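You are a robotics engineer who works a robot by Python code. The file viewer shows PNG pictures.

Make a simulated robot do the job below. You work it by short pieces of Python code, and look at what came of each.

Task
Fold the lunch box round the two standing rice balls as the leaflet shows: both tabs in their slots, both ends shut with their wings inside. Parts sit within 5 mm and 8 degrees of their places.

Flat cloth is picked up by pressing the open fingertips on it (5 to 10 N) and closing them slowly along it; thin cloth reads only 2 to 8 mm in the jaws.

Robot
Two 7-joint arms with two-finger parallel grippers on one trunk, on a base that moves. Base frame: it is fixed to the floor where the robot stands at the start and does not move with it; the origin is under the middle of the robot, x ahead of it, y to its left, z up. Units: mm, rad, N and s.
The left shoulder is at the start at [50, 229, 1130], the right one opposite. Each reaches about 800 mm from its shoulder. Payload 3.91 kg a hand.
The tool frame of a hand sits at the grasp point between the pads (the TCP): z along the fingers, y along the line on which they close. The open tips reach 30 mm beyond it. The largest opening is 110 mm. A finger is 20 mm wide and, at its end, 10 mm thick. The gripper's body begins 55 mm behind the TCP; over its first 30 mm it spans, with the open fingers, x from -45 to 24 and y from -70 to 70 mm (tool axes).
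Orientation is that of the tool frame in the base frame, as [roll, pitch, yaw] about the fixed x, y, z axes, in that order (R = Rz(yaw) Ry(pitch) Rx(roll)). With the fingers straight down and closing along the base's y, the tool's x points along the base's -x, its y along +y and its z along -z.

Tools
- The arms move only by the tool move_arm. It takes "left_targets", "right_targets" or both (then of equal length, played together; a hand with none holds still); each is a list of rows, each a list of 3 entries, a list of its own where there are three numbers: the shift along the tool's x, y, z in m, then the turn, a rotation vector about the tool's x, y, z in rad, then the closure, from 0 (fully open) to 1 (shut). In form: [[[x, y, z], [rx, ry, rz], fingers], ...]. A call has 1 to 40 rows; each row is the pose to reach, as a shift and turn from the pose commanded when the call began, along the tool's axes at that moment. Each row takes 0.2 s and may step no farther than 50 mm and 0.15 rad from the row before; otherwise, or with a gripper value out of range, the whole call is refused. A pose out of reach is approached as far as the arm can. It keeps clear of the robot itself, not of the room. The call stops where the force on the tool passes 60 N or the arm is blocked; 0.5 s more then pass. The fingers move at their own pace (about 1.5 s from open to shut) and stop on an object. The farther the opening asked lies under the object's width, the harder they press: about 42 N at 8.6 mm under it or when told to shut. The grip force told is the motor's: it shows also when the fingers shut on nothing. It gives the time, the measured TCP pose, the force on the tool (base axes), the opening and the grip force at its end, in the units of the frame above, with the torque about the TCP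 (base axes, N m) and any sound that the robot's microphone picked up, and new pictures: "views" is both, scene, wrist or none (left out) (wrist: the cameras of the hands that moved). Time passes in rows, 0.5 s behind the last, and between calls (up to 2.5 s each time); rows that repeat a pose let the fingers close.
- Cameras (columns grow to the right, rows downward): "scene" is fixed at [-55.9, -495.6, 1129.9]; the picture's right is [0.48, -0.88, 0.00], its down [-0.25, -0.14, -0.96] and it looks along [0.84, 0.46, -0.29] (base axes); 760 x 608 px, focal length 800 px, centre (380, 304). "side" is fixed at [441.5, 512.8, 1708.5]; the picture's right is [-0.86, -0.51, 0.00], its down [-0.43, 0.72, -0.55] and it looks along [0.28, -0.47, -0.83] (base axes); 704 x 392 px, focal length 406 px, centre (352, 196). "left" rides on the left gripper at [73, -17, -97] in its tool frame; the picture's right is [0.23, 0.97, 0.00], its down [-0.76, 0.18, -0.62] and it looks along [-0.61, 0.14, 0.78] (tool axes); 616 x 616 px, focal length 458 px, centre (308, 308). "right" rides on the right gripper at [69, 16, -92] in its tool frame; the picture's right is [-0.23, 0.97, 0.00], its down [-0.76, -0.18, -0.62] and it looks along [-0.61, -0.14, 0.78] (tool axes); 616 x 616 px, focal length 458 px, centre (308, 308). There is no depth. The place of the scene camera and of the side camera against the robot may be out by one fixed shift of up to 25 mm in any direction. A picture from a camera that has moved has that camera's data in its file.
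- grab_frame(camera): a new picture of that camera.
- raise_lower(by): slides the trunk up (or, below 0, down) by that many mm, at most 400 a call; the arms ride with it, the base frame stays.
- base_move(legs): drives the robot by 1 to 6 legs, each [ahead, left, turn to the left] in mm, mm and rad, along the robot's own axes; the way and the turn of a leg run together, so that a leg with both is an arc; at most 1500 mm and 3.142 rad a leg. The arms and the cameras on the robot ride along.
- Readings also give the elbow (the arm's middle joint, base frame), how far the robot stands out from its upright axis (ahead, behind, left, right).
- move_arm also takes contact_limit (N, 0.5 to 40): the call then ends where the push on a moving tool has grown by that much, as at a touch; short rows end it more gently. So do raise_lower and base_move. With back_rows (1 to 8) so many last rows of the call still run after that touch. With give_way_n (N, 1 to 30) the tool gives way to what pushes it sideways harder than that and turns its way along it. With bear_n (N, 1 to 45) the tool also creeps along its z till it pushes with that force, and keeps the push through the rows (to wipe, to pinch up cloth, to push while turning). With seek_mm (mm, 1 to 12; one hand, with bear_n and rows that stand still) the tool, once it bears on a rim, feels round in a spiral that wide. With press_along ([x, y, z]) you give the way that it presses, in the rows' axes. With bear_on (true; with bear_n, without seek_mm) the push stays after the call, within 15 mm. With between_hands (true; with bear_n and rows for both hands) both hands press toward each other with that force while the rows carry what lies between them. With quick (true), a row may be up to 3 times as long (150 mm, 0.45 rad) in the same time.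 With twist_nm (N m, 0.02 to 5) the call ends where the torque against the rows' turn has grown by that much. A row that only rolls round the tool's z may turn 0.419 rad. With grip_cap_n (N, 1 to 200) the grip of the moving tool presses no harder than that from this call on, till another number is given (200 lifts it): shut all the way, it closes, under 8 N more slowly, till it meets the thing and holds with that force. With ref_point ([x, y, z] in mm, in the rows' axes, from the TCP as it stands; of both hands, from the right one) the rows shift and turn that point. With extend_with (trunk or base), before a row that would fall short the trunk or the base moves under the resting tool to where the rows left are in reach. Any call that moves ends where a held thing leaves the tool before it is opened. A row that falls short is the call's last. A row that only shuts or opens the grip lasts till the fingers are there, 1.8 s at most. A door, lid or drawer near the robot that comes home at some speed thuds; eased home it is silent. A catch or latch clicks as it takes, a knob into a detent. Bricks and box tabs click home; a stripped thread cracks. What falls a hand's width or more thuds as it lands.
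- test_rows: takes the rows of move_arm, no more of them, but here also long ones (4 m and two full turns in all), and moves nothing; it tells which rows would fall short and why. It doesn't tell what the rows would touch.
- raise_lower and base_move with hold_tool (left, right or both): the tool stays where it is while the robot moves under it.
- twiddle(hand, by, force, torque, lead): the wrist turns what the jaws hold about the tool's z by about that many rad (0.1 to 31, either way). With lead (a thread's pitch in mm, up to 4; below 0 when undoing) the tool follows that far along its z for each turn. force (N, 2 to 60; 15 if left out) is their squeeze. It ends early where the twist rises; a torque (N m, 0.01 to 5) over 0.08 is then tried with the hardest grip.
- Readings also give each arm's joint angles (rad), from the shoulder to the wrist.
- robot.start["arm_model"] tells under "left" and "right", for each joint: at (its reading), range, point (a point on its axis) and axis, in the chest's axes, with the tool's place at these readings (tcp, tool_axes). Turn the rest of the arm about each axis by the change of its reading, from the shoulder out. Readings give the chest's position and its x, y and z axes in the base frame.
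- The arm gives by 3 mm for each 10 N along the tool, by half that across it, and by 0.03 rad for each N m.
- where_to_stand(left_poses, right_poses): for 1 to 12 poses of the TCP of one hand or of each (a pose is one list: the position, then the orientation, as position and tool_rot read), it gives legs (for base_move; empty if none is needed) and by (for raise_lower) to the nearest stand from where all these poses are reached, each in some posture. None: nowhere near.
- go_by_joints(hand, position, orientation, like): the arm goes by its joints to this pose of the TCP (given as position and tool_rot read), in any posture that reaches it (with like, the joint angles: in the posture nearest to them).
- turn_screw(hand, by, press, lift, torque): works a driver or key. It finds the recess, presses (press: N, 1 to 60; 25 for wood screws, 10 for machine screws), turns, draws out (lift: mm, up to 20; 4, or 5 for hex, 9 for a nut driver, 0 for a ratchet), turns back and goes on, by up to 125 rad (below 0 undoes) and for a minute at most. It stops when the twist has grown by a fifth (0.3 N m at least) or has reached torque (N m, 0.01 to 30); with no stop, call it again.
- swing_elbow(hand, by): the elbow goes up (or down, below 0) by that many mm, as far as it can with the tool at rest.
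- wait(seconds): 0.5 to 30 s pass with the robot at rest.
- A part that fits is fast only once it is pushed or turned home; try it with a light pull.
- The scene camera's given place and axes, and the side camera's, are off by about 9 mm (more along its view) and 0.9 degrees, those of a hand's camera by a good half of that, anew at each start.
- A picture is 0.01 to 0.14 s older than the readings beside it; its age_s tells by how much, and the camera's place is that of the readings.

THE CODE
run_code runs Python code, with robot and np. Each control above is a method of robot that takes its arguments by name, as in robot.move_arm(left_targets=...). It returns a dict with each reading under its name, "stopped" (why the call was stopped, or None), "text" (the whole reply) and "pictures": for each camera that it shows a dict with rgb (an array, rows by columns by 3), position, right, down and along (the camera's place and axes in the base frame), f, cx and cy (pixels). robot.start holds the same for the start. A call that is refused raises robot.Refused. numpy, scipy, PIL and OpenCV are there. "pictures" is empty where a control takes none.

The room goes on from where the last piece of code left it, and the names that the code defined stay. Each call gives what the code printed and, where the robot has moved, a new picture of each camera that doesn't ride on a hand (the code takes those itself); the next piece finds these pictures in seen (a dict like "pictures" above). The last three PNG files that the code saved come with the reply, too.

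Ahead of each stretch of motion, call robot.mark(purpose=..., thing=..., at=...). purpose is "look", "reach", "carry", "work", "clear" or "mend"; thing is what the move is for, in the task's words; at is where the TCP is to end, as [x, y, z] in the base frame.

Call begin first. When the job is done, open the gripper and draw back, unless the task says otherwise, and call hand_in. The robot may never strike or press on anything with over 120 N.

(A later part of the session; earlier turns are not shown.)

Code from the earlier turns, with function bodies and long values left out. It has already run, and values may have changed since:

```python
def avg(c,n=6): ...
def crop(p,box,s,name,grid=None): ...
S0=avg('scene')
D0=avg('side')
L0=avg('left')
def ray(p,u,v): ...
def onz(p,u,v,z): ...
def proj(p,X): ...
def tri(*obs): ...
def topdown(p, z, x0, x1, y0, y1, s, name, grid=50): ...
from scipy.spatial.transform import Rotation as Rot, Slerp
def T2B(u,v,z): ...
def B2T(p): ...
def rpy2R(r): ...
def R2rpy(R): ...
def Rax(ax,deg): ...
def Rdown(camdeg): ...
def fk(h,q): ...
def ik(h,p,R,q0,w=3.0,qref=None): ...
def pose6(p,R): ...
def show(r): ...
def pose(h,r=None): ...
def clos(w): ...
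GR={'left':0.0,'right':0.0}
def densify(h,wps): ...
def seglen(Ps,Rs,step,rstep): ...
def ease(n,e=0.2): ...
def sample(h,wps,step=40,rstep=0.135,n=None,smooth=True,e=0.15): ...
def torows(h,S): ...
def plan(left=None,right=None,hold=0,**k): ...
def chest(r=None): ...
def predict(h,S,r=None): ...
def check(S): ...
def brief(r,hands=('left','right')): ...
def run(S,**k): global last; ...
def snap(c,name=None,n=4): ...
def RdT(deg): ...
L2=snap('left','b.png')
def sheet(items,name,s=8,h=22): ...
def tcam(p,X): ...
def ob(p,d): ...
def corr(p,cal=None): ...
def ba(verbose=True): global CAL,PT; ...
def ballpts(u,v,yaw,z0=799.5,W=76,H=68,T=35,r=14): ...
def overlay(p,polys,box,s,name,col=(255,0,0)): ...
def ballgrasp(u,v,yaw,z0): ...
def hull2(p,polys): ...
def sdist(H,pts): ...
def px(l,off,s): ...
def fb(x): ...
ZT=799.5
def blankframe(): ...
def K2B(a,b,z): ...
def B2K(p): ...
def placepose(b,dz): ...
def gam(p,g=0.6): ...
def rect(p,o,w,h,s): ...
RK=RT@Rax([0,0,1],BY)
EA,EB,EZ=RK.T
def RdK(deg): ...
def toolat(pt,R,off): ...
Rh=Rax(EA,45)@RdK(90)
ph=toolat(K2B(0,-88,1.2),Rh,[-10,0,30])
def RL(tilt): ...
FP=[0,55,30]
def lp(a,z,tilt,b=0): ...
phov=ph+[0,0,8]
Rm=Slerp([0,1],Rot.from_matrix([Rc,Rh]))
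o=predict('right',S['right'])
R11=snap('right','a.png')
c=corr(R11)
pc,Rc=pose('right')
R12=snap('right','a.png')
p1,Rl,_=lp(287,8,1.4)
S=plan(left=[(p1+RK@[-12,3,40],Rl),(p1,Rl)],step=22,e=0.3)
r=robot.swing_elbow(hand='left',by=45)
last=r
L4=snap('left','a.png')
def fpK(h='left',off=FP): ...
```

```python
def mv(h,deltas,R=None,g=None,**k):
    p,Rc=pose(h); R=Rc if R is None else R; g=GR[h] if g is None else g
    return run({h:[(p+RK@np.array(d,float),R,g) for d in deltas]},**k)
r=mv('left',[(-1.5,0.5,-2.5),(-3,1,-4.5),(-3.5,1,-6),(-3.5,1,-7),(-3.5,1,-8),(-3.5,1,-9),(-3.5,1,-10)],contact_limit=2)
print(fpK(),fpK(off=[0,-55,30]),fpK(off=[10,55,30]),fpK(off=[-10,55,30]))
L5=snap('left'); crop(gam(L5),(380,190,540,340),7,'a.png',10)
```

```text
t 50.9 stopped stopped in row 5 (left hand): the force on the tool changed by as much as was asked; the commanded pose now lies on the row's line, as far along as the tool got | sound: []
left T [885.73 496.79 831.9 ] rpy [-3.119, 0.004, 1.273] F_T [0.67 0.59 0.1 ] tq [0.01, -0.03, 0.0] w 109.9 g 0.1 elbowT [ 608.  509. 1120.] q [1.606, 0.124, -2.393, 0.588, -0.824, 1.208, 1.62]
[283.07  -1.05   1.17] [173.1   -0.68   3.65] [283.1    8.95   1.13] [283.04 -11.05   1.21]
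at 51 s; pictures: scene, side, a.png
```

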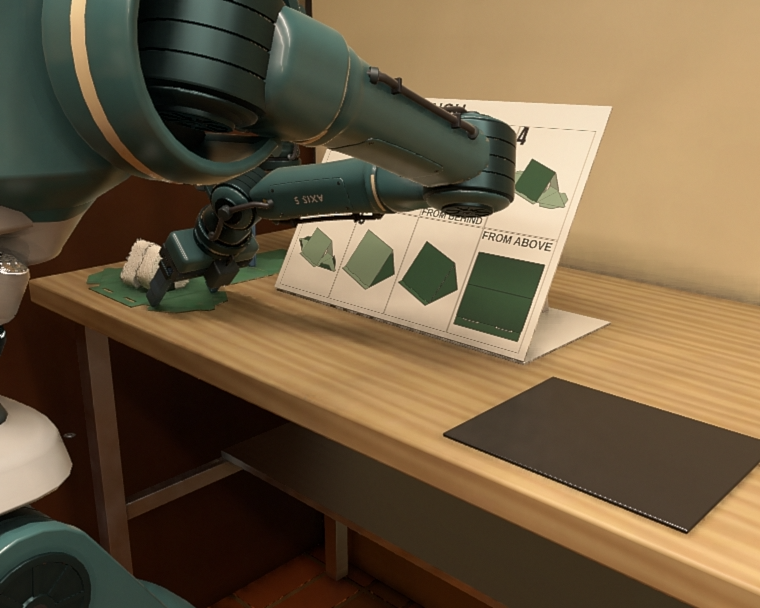

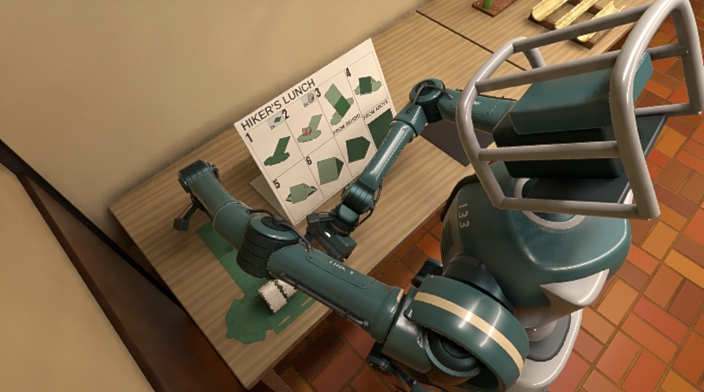

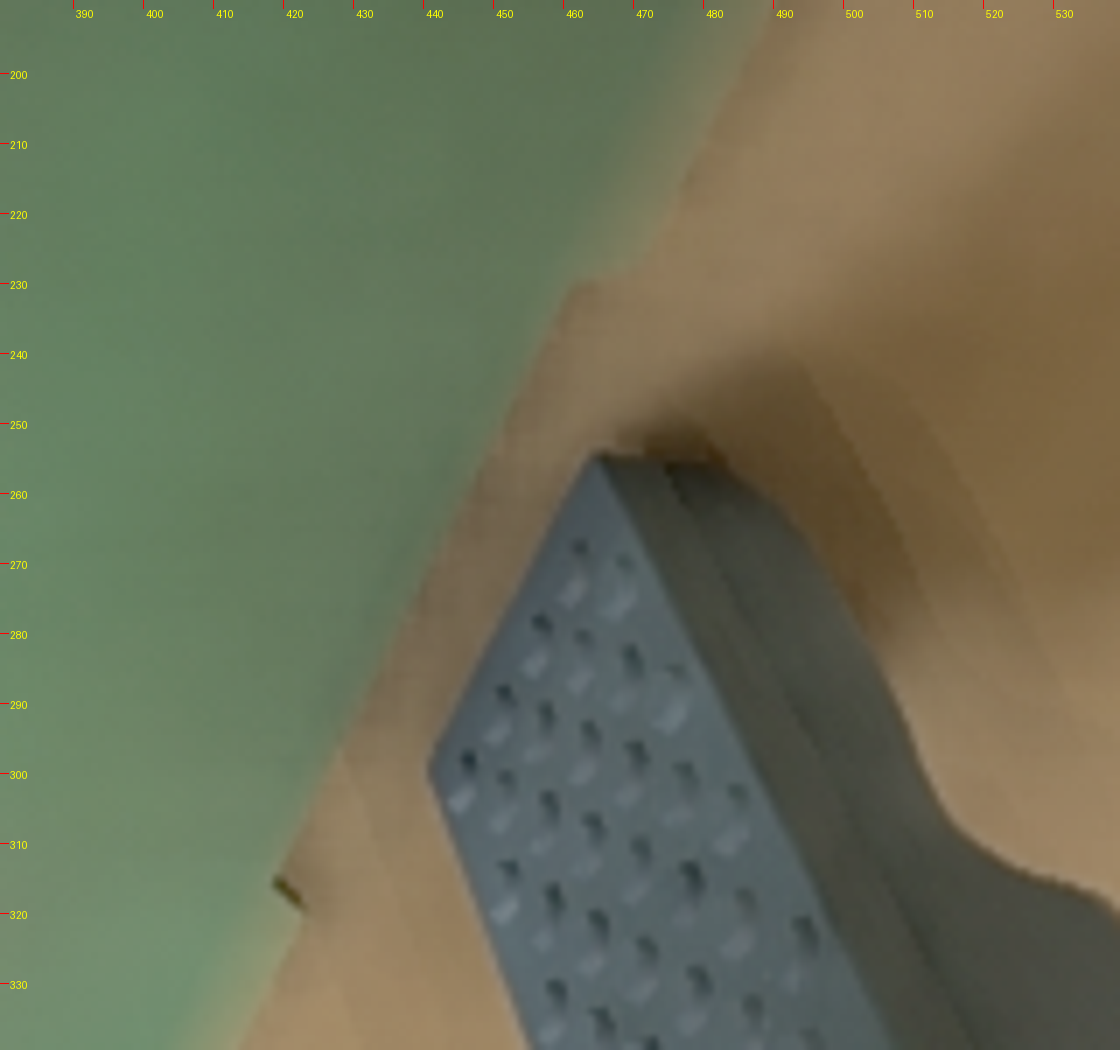

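```python
robot.mark(purpose='work',thing='lunch box roof panel, lift its edge',at=lp(277,0,1.4)[0].tolist())
r=mv('left',[(-0.8,0,-0.3),(-2,0,-0.4),(-3.2,0,-0.4),(-4.4,0,-0.4),(-5.3,0,-0.4),(-5.8,0,-0.4),(-5.8,0,-0.4),(-5.8,0,-0.4),(-5.8,0,-0.4)],bear_n=1.5)
def mf(r): return {h:(np.array(r[h+'_mean force'])@RK).round(2) for h in('left','right') if h+'_mean force' in r}
print(mf(r),r.get('right_still pressing with'))
print(fpK(),fpK(off=[0,-55,30]))
L6=snap('left'); crop(gam(L6),(380,190,540,340),7,'a.png',10)
```

```text
t 52.8 stopped None | sound: []
left T [881.84 497.44 830.8 ] rpy [-3.124, 0.004, 1.272] F_T [ 3.81 -0.36 -0.3 ] tq [-0.04, -0.14, -0.03] w 109.9 g 0.2 elbowT [ 607.  521. 1128.] q [1.632, 0.15, -2.4, 0.667, -0.834, 1.173, 1.649]
{'left': array([ 3.46, -0.65,  1.68]), 'right': array([-0.23, -0.07, 18.47])} 18
[279.32  -0.62   0.34] [169.33  -0.14   2.27]
at 53 s; pictures: scene, side, a.png
```

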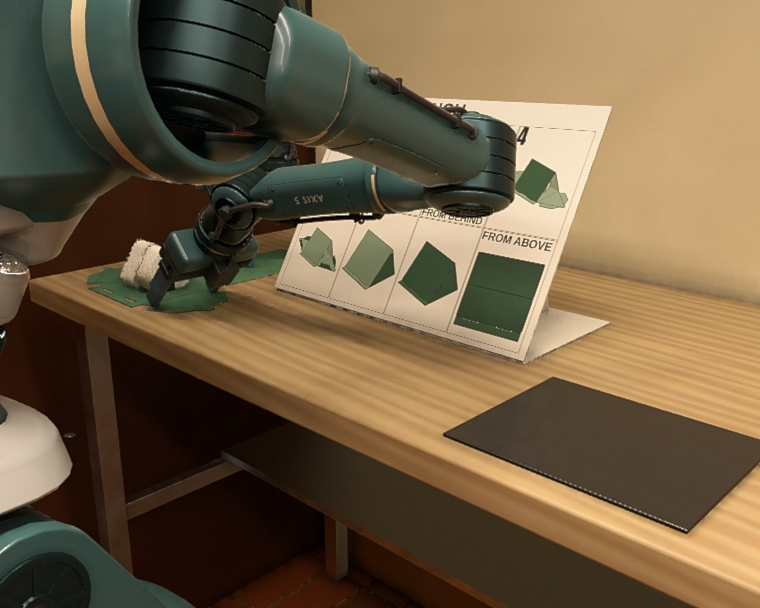

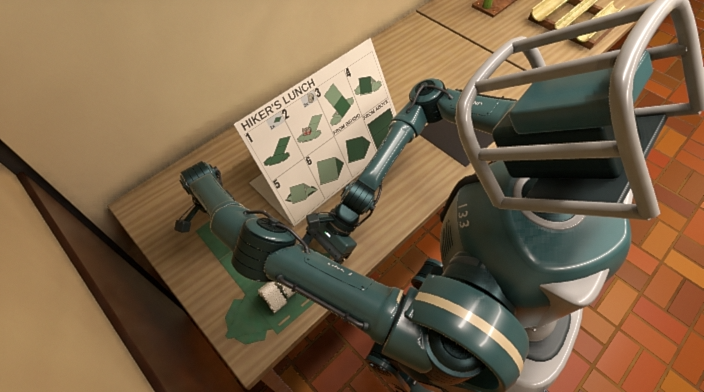

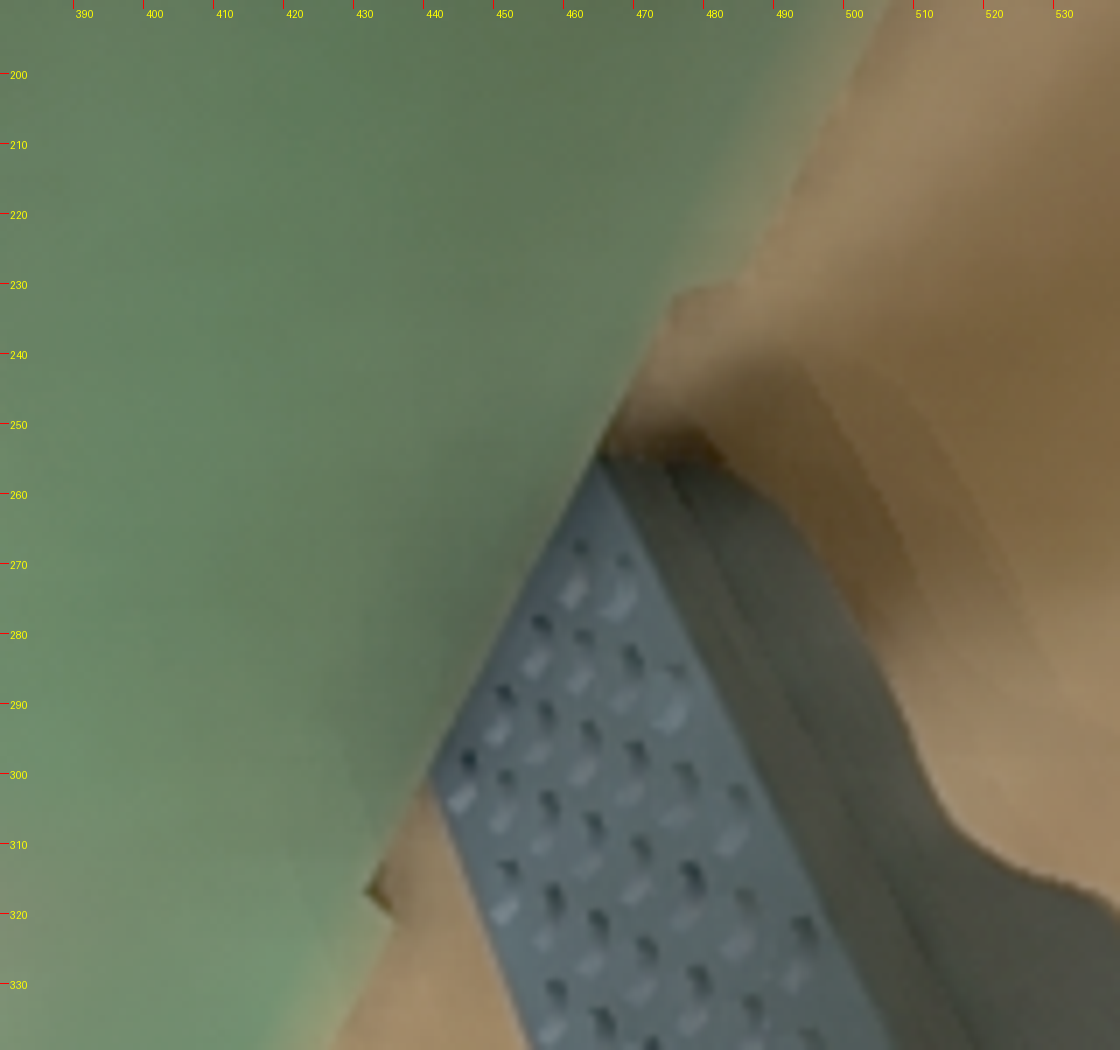

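```python
ths=np.radians([0.3,0.8,1.6,2.8,4.5,6.5,9,12,15,18,21,23,24,24,24])
D=[(-110.2*(1-np.cos(t))-min(1.0,0.4+np.degrees(t)/8)*np.cos(t),0,110.2*np.sin(t)) for t in ths]
f0=fpK(); r=mv('left',D); print(mf(r),fpK(),'radius',np.hypot(*(fpK()[[0,2]]-[168.5,0.6])),f0)
L7=snap('left','b.png'); crop(gam(L7),(380,190,540,340),7,'a.png',10)
```

```text
t 55.9 stopped None | sound: []
left T [870.51 497.3  875.8 ] rpy [-3.116, 0.001, 1.275] F_T [-1.22  0.31  0.1 ] tq [0.0, 0.0, 0.02] w 109.9 g 0.0 elbowT [ 594.  547. 1158.] q [1.712, 0.25, -2.246, 0.827, -1.002, 1.248, 1.754]
{'left': array([-0.19,  0.16, -0.04]), 'right': array([-0.13,  0.11, 17.82])} [267.76  -0.97  44.9 ] radius 108.69532267606131 [279.32  -0.62   0.34]
at 56 s; pictures: scene, side, b.png, a.png
```

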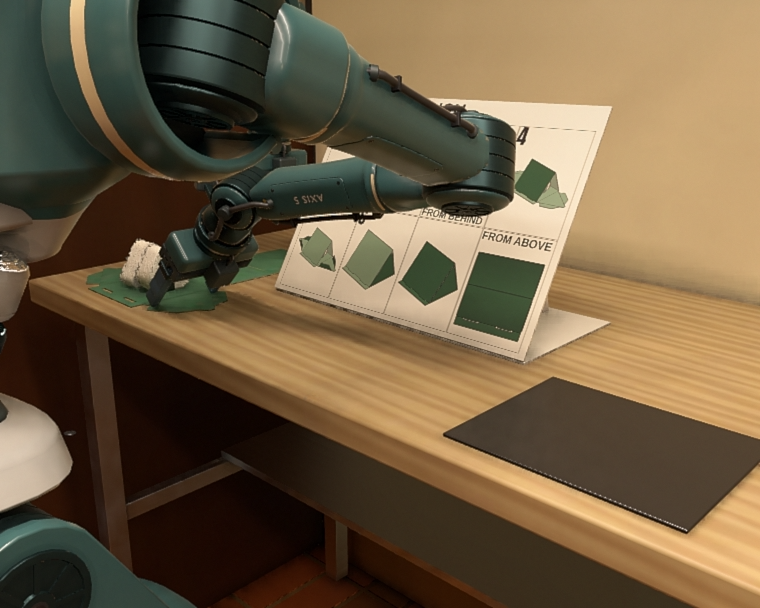

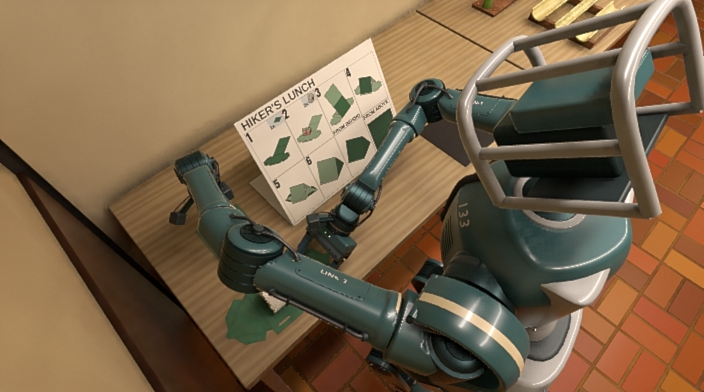

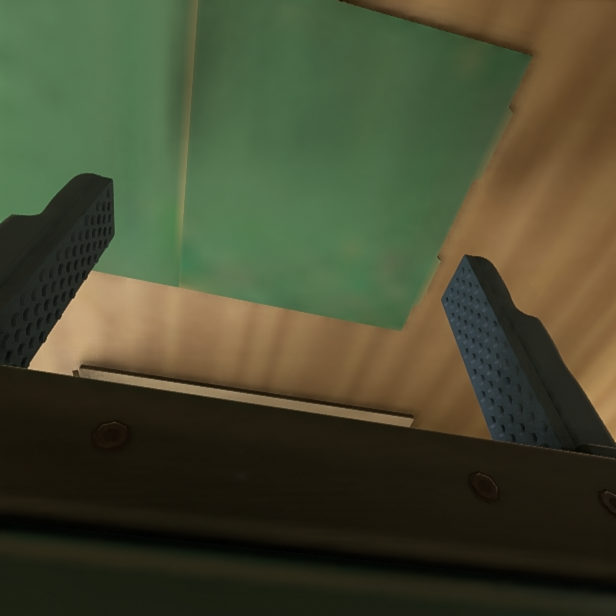

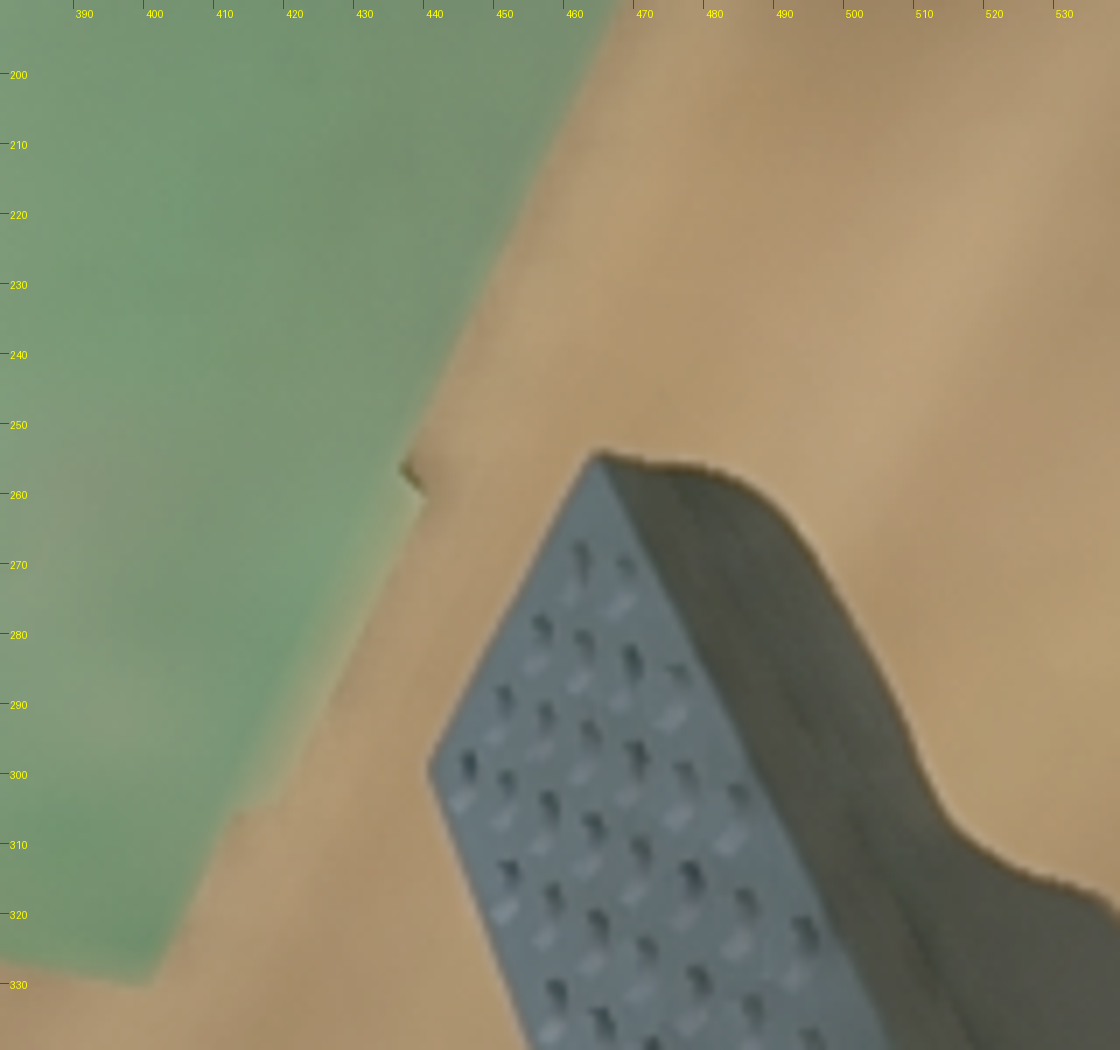

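```python
def sh(p,pts,name):
    c=corr(p); sheet([(gam(p),*proj(c,X)) for X in pts],name,s=9,h=14)
from PIL import ImageDraw
pts=[K2B(278.6,62.7,1.6),K2B(278.6,-62.7,1.6),K2B(168.5,-62.7,1.6),K2B(280.3,-18,1.6)]
items=[]
for p in (L4,L5,L6,L7):
    c=corr(p); items+=[(gam(p),*proj(c,X)) for X in pts]
sheet(items,'a.png',s=9,h=14)
```

```text
at 56 s; pictures: a.png
```

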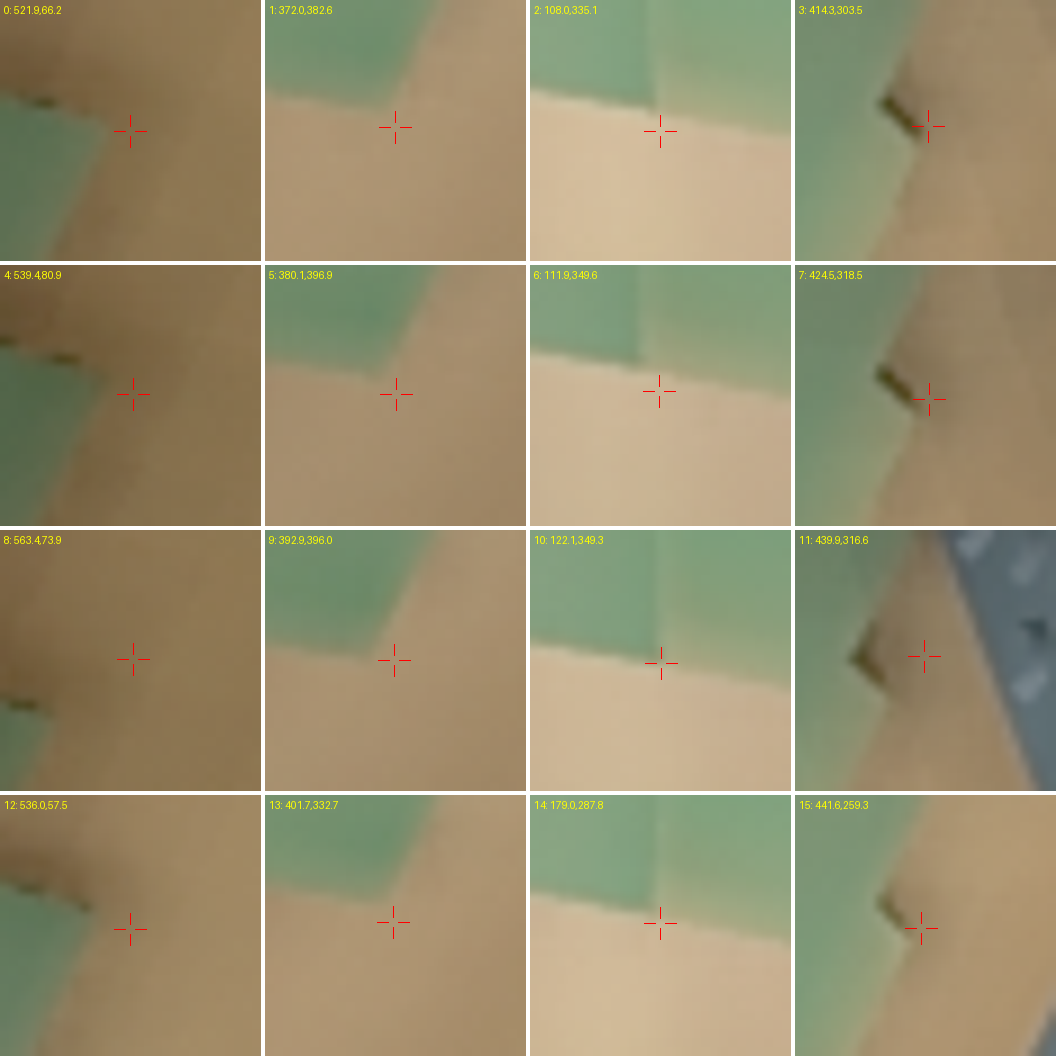

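```python
p1,Rl,_=lp(283,2.5,1.5)
robot.mark(purpose='mend',thing='lunch box roof panel, far edge',at=p1.tolist())
r=run(plan(left=[(p1+RK@[0,0,12],Rl),(p1,Rl)],step=12,e=0.3)); f=fpK(); print(f)
da=279.3-3.6-f[0]; dz=0.5-f[2]
r=mv('left',[(0,0,dz*0.7),(0,0,dz),(da*0.2,0,dz),(da*0.45,0,dz),(da*0.7,0,dz),(da*0.88,0,dz),(da,0,dz),(da,0,dz),(da,0,dz),(da,0,dz)],bear_n=2)
print(mf(r),fpK(),fpK(off=[0,-55,30]))
L8=snap('left'); crop(gam(L8),(380,190,540,340),7,'a.png',10)
```

```text
t 57.2 stopped None | sound: []
left T [884.87 497.29 833.9 ] rpy [-3.114, 0.002, 1.275] F_T [-0.22  0.05 -0.1 ] tq [0.01, 0.0, 0.02] w 109.9 g 0.1 elbowT [ 607.  520. 1114.] q [1.569, 0.155, -2.229, 0.588, -0.995, 1.251, 1.656]
[282.04  -0.42   2.89]
t 59.4 stopped None | sound: []
left T [882.44 497.91 831.2 ] rpy [-3.124, 0.001, 1.274] F_T [ 3.33 -0.89  2.7 ] tq [-0.08, -0.23, -0.02] w 109.9 g 0.2 elbowT [ 600.  526. 1118.] q [1.59, 0.187, -2.236, 0.668, -1.007, 1.213, 1.691]
{'left': array([ 4.24, -0.04,  2.1 ]), 'right': array([-0.17,  0.05, 18.52])} [279.9    0.07   0.74] [169.92   0.32   2.67]
at 59 s; pictures: scene, side, a.png
```

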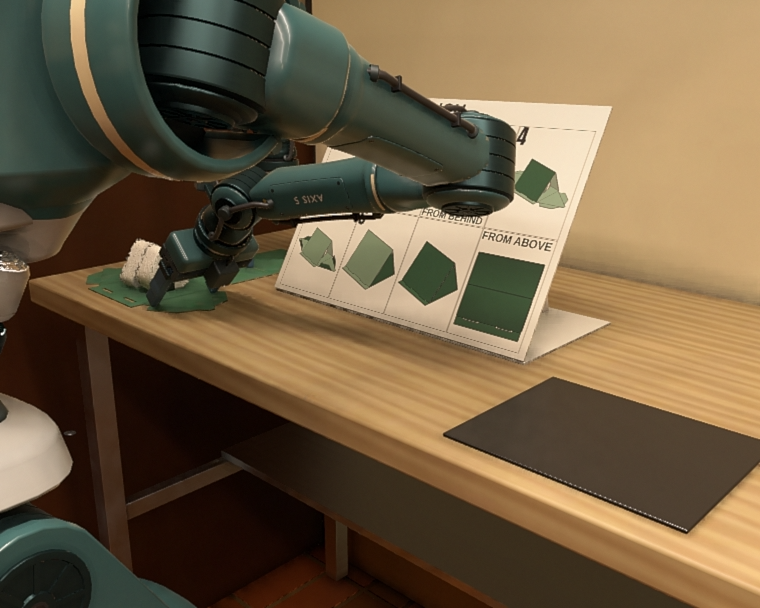

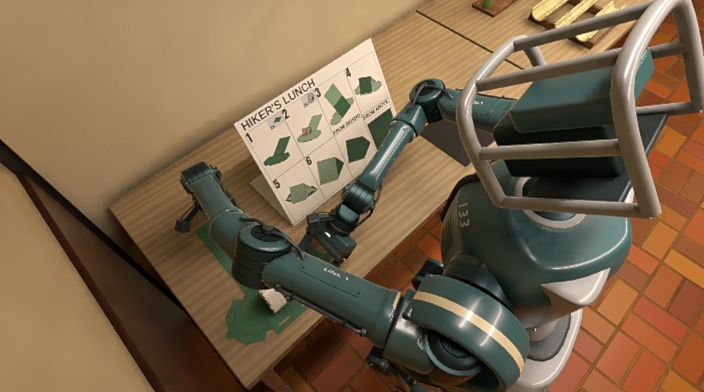

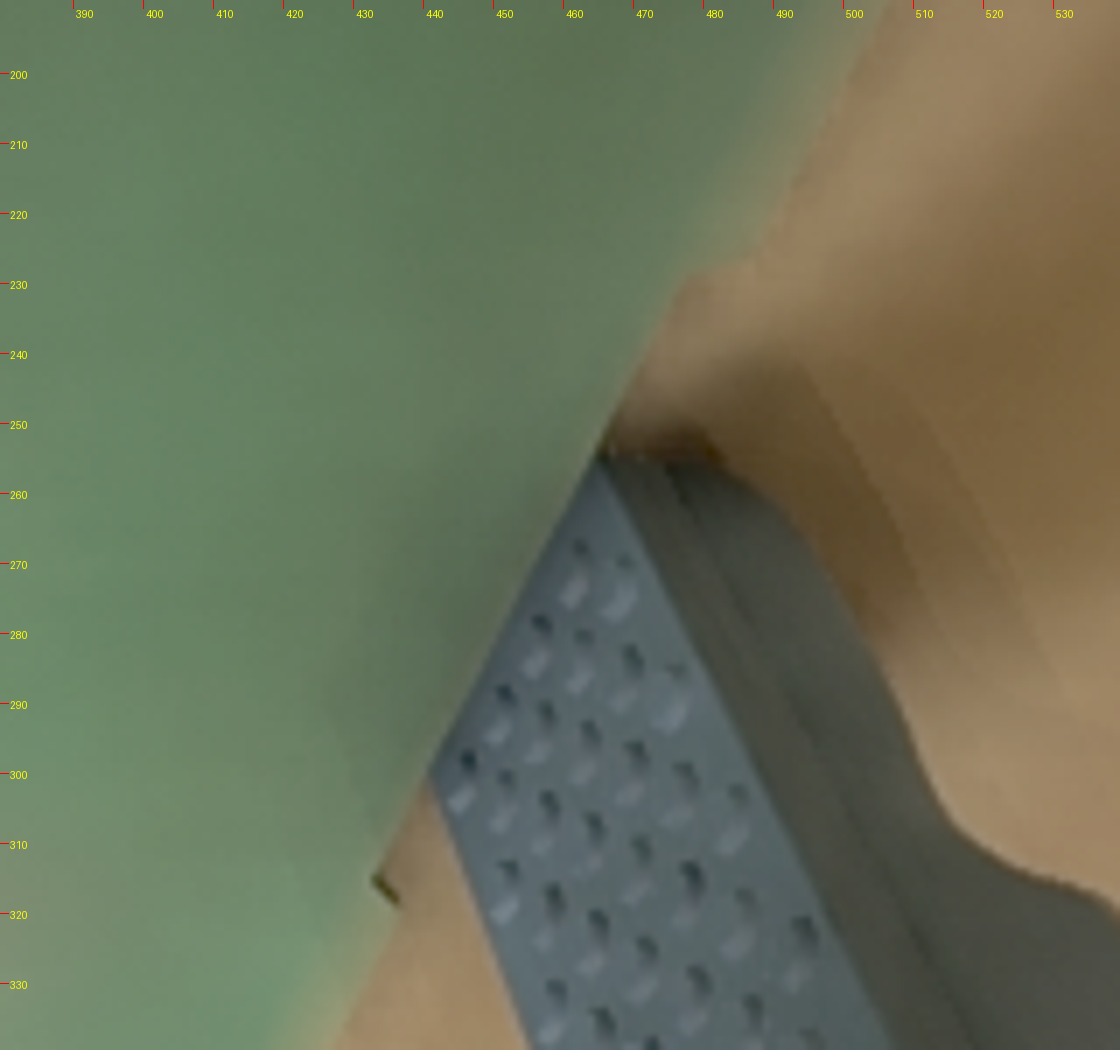

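```python
robot.mark(purpose='work',thing='lunch box roof panel, lift its edge',at=lp(279,5,1.4)[0].tolist())
r=mv('left',[(-1,0,0),(-2,0,0),(-3,0,0),(-3,0,0),(-3,0,0),(-3,0,0)]); print(mf(r),fpK(),fpK(off=[0,-55,30]))
if (np.array(r['left_mean force'])@EA)>5.5:
    r=mv('left',[(0,0,2),(-0.1,0,5),(-0.1,0,5),(-0.1,0,5),(-0.1,0,5)]); print(mf(r),fpK(),fpK(off=[0,-55,30]))
L9=snap('left','b.png'); crop(gam(L9),(380,190,540,340),7,'a.png',10)
```

```text
t 60.7 stopped None | sound: []
left T [878.86 499.77 830.9 ] rpy [-3.124, -0.002, 1.281] F_T [ 8.23  1.72 -0.4 ] tq [-0.06, -0.27, 0.12] w 109.9 g 0.5 elbowT [ 601.  534. 1121.] q [1.593, 0.208, -2.215, 0.705, -1.042, 1.21, 1.717]
{'left': array([ 8.38,  1.8 , -0.13]), 'right': array([ 0.26, -0.32, 18.42])} [276.24   2.26   0.44] [166.26   1.73   2.37]
t 61.8 stopped None | sound: []
left T [877.92 499.42 834.9 ] rpy [-3.124, -0.002, 1.278] F_T [7.5  1.73 0.4 ] tq [0.0, -0.22, 0.14] w 109.9 g 0.0 elbowT [ 600.  535. 1124.] q [1.602, 0.211, -2.213, 0.712, -1.042, 1.215, 1.719]
{'left': array([ 7.06,  1.2 , -0.18]), 'right': array([-0.  ,  0.21, 18.71])} [275.32   1.71   4.44] [165.33   1.51   6.37]
at 62 s; pictures: scene, side, b.png, a.png
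```

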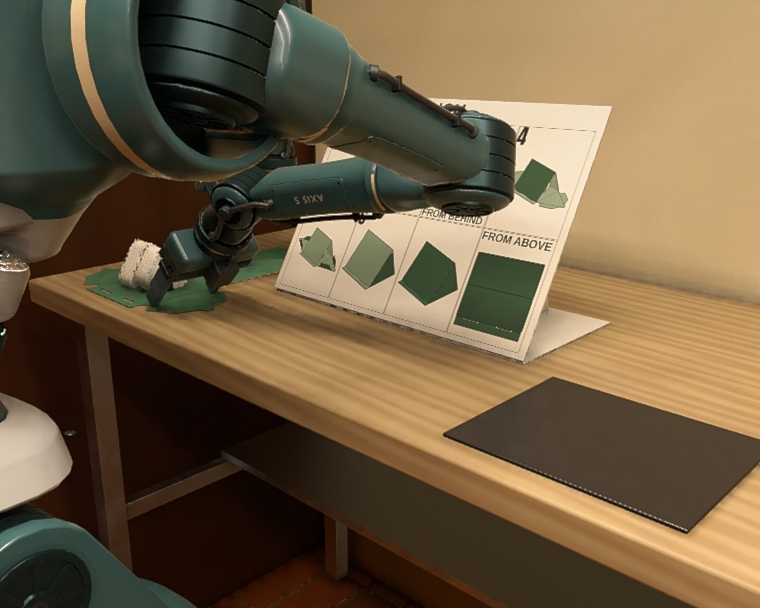

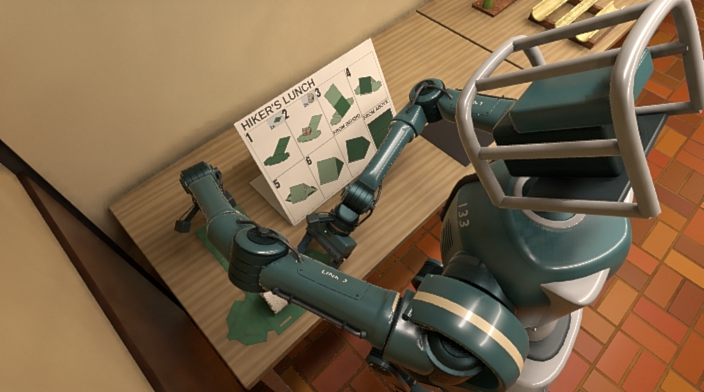

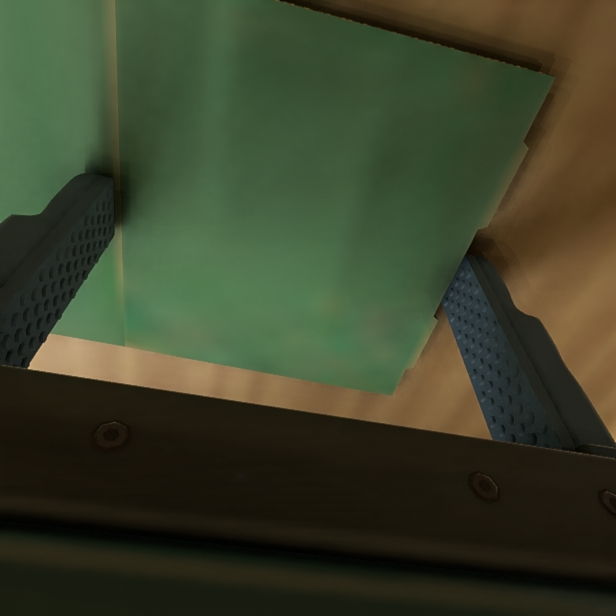

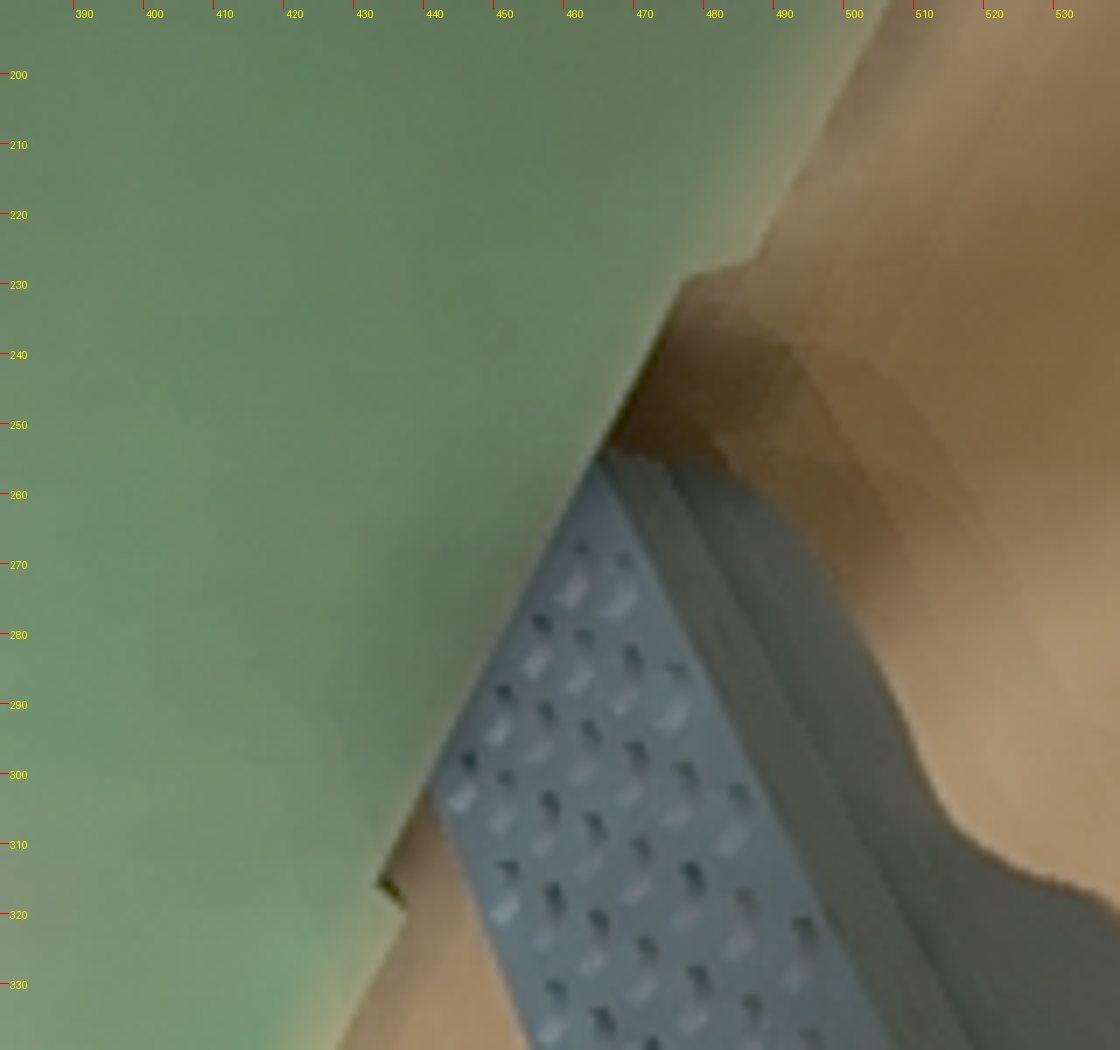

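```python
brief(last); print(last['chest position'],last['robot x, y, heading'])
pc,Rc=pose('right'); print([B2K(pc+Rc@[-10,s*45,30]) for s in(1,-1)])
R13=snap('right','a.png')
def floorpoly(): return [[K2B(-58,s*17,1.8),K2B(-53.4,s*17,1.8),K2B(-53.4,s*47,1.8),K2B(-58,s*47,1.8)] for s in(1,-1)]+[[K2B(-69.9,62.7,1.8),K2B(278.6,62.7,1.8),K2B(278.6,-62.7,1.8),K2B(-69.9,-62.7,1.8)]]
overlay(R13,floorpoly(),(60,0,616,300),2.2,'a.png'); overlay(R12,floorpoly(),(60,0,616,300),2.2,'b.png')
```

```text
t 61.8 stopped None | sound: []
left T [877.92 499.42 834.9 ] rpy [-3.124, -0.002, 1.278] F_T [7.5  1.73 0.4 ] tq [0.0, -0.22, 0.14] w 109.9 g 0.0 elbowT [ 600.  535. 1124.] q [1.602, 0.211, -2.213, 0.712, -1.042, 1.215, 1.719]
right T [651.86 407.8  829.1 ] rpy [-3.14, -0.812, 1.274] F_T [-0.63 -0.37 18.7 ] tq [0.28, -0.11, 0.03] w 80.6 g 0.0 elbowT [ 691.  -22. 1019.] q [1.222, 0.246, -1.742, 1.772, -2.286, 0.632, 0.45]
[344.1, 107.6, 1127.5] [350.3, 110.0, -0.05]
[array([ 43.77, -84.52,   1.65]), array([-46.23, -84.42,   1.75])]
at 62 s; pictures: a.png, b.png
```

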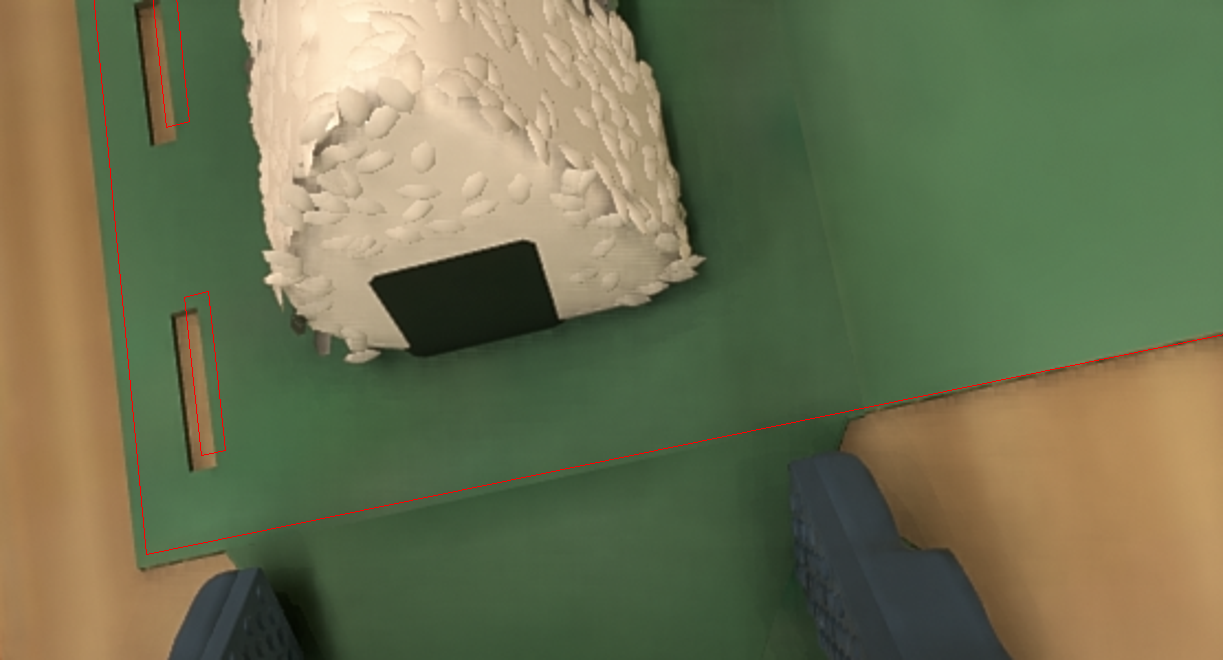

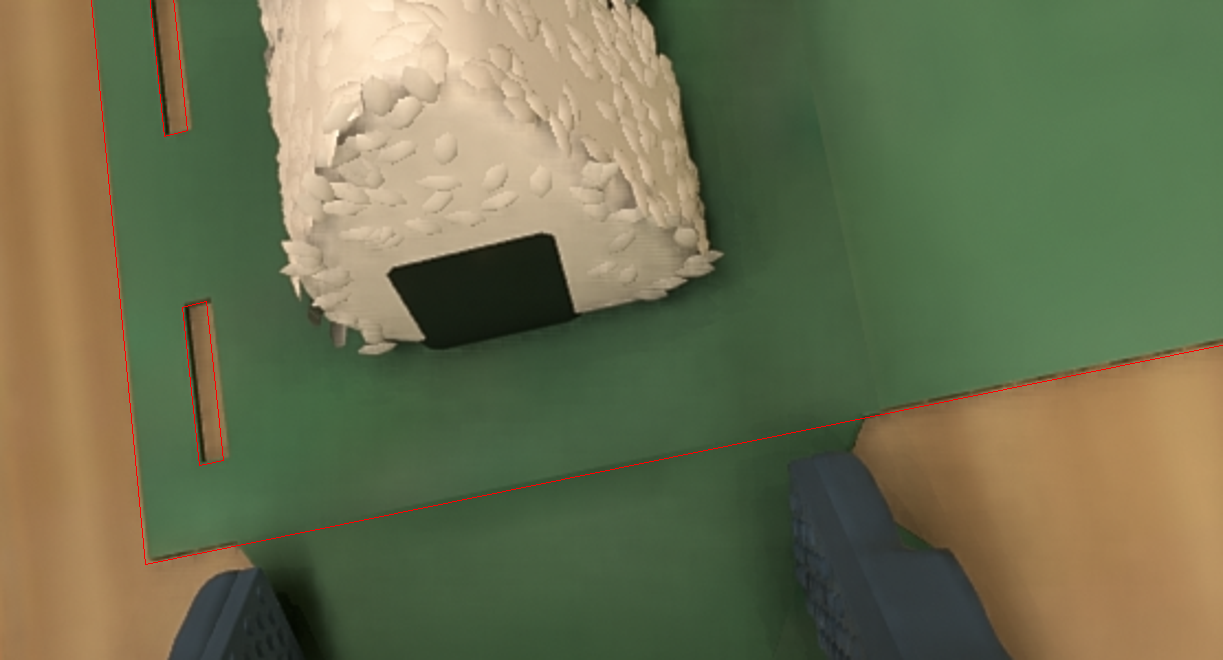

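```python
def arc(th0,ths,extra,rad=110.8):
    t0=np.radians(th0); D=[]
    for th,ex in zip(ths,extra):
        t=np.radians(th); D.append((rad*(np.cos(t)-np.cos(t0))-ex*np.cos(t),0,rad*(np.sin(t)-np.sin(t0))-ex*np.sin(t)))
    return D
r=mv('left',arc(2.1,[3.5,6,9,12.5,16,19,20,20,20],[0.2,0.4,0.6,0.8,0.9,1,1,1,1])); print(mf(r),fpK())
L10=snap('left','b.png'); crop(gam(L10),(380,190,540,340),7,'a.png',10)
```

```text
t 63.7 stopped None | sound: []
left T [868.81 498.3  870.2 ] rpy [-3.116, 0.001, 1.276] F_T [ 0.1  -0.39  0.5 ] tq [0.03, 0.02, 0.03] w 109.9 g 0.0 elbowT [ 596.  551. 1150.] q [1.693, 0.264, -2.21, 0.84, -1.044, 1.248, 1.766]
{'left': array([-0.  ,  0.01,  0.19]), 'right': array([ 0.21,  0.28, 18.26])} [266.01   0.01  39.3 ]
at 64 s; pictures: scene, side, b.png, a.png
```

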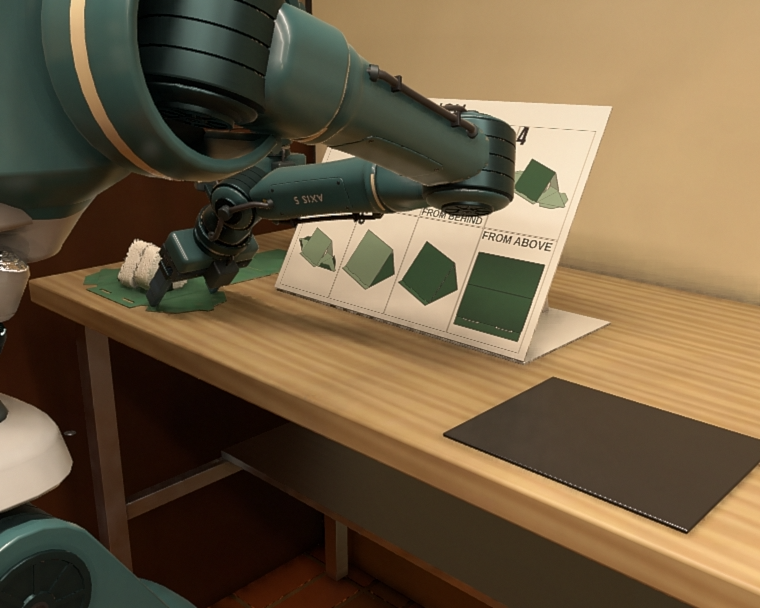

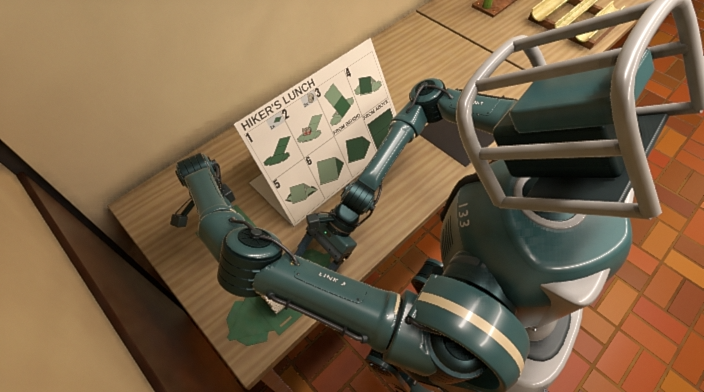

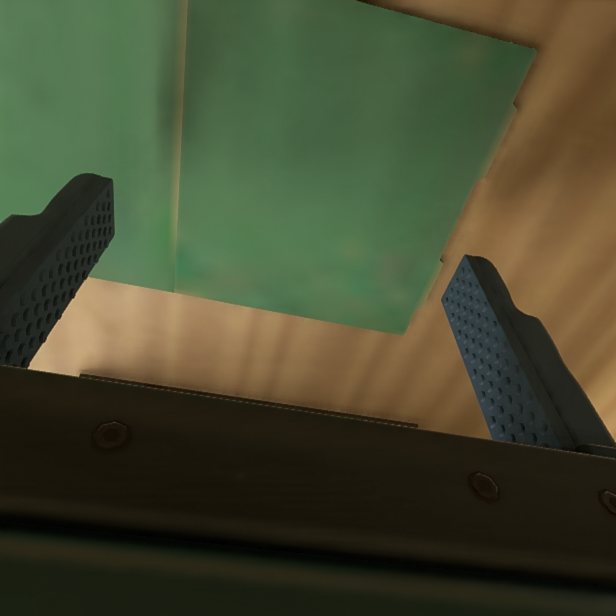

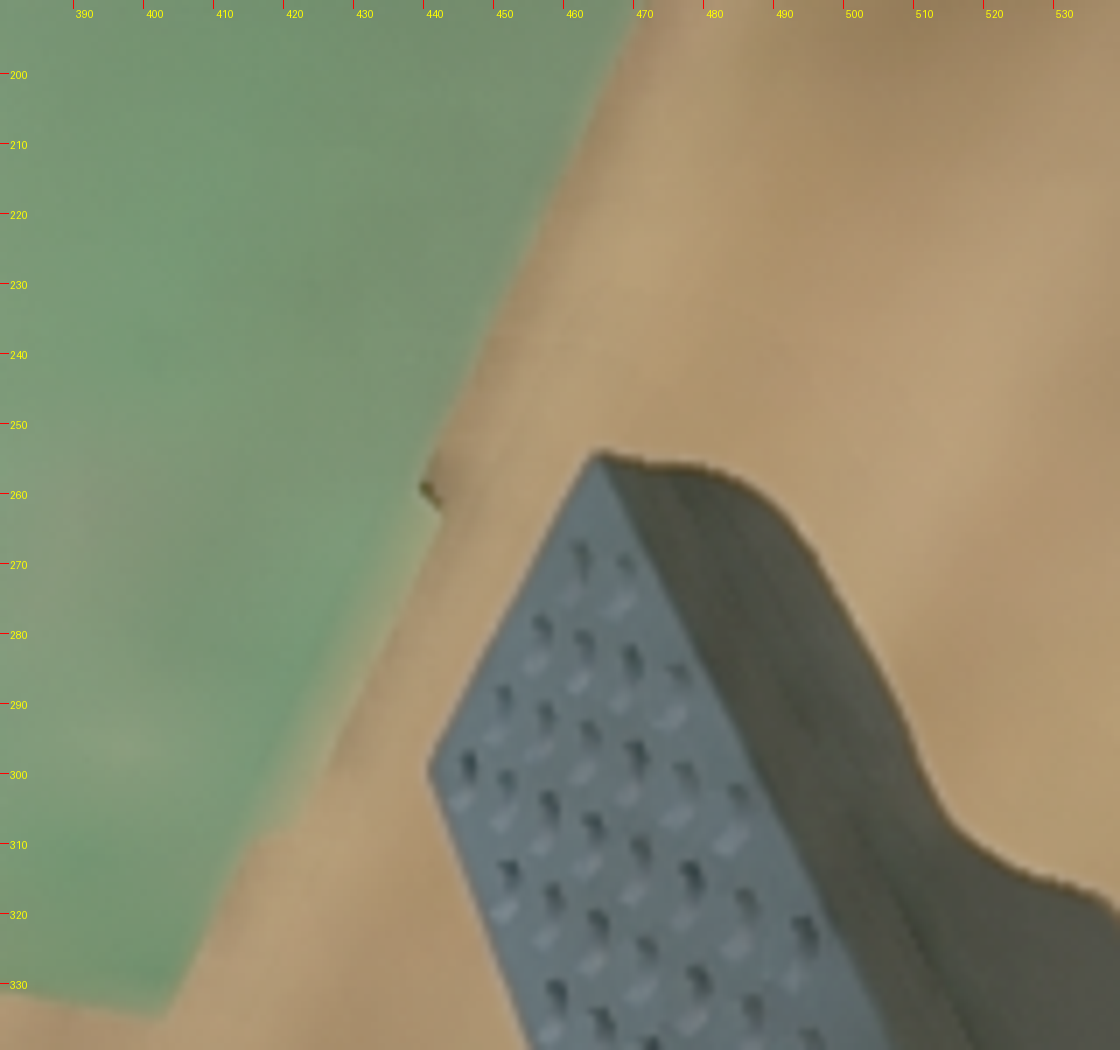

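```python
R14=snap('right')
items=[(gam(L10),537,48),(gam(L10),403,334),(gam(L10),175,293),(gam(L7),531.5,55),(gam(L7),400.7,330.5),(gam(L7),178.3,286.7),(gam(L9),554,76),(gam(L9),391,395),(gam(L9),126,346),(gam(R14),123,258),(gam(R14),444,191),(gam(R14),138,142)]
sheet(items,'a.png',s=9,h=14)
for p,pts in ((L10,((537,48),(403,334),(175,293))),(L7,((531.5,55),(400.7,330.5),(178.3,286.7))),(L9,((554,76),(391,395),(126,346))),(L4,((519.5,65.5),(371,380.6),(107.5,333.3)))):
    c=corr(p); print([B2K(onz(c,u,v,ZT+1.7)).round(1) for u,v in pts])
overlay(R14,floorpoly(),(60,0,616,300),2.2,'b.png')
```

```text
[array([272.8,  66.3,   1.7]), array([274.7, -58. ,   1.7]), array([165.8, -60.7,   1.7])]
[array([276.7,  63. ,   1.7]), array([277.5, -61.4,   1.7]), array([168.2, -62.1,   1.7])]
[array([276.1,  64.7,   1.7]), array([278. , -64.2,   1.7]), array([166.2, -63.1,   1.7])]
[array([277.9,  62.7,   1.7]), array([277.7, -61.5,   1.7]), array([168.4, -61.7,   1.7])]
at 64 s; pictures: a.png, b.png
```

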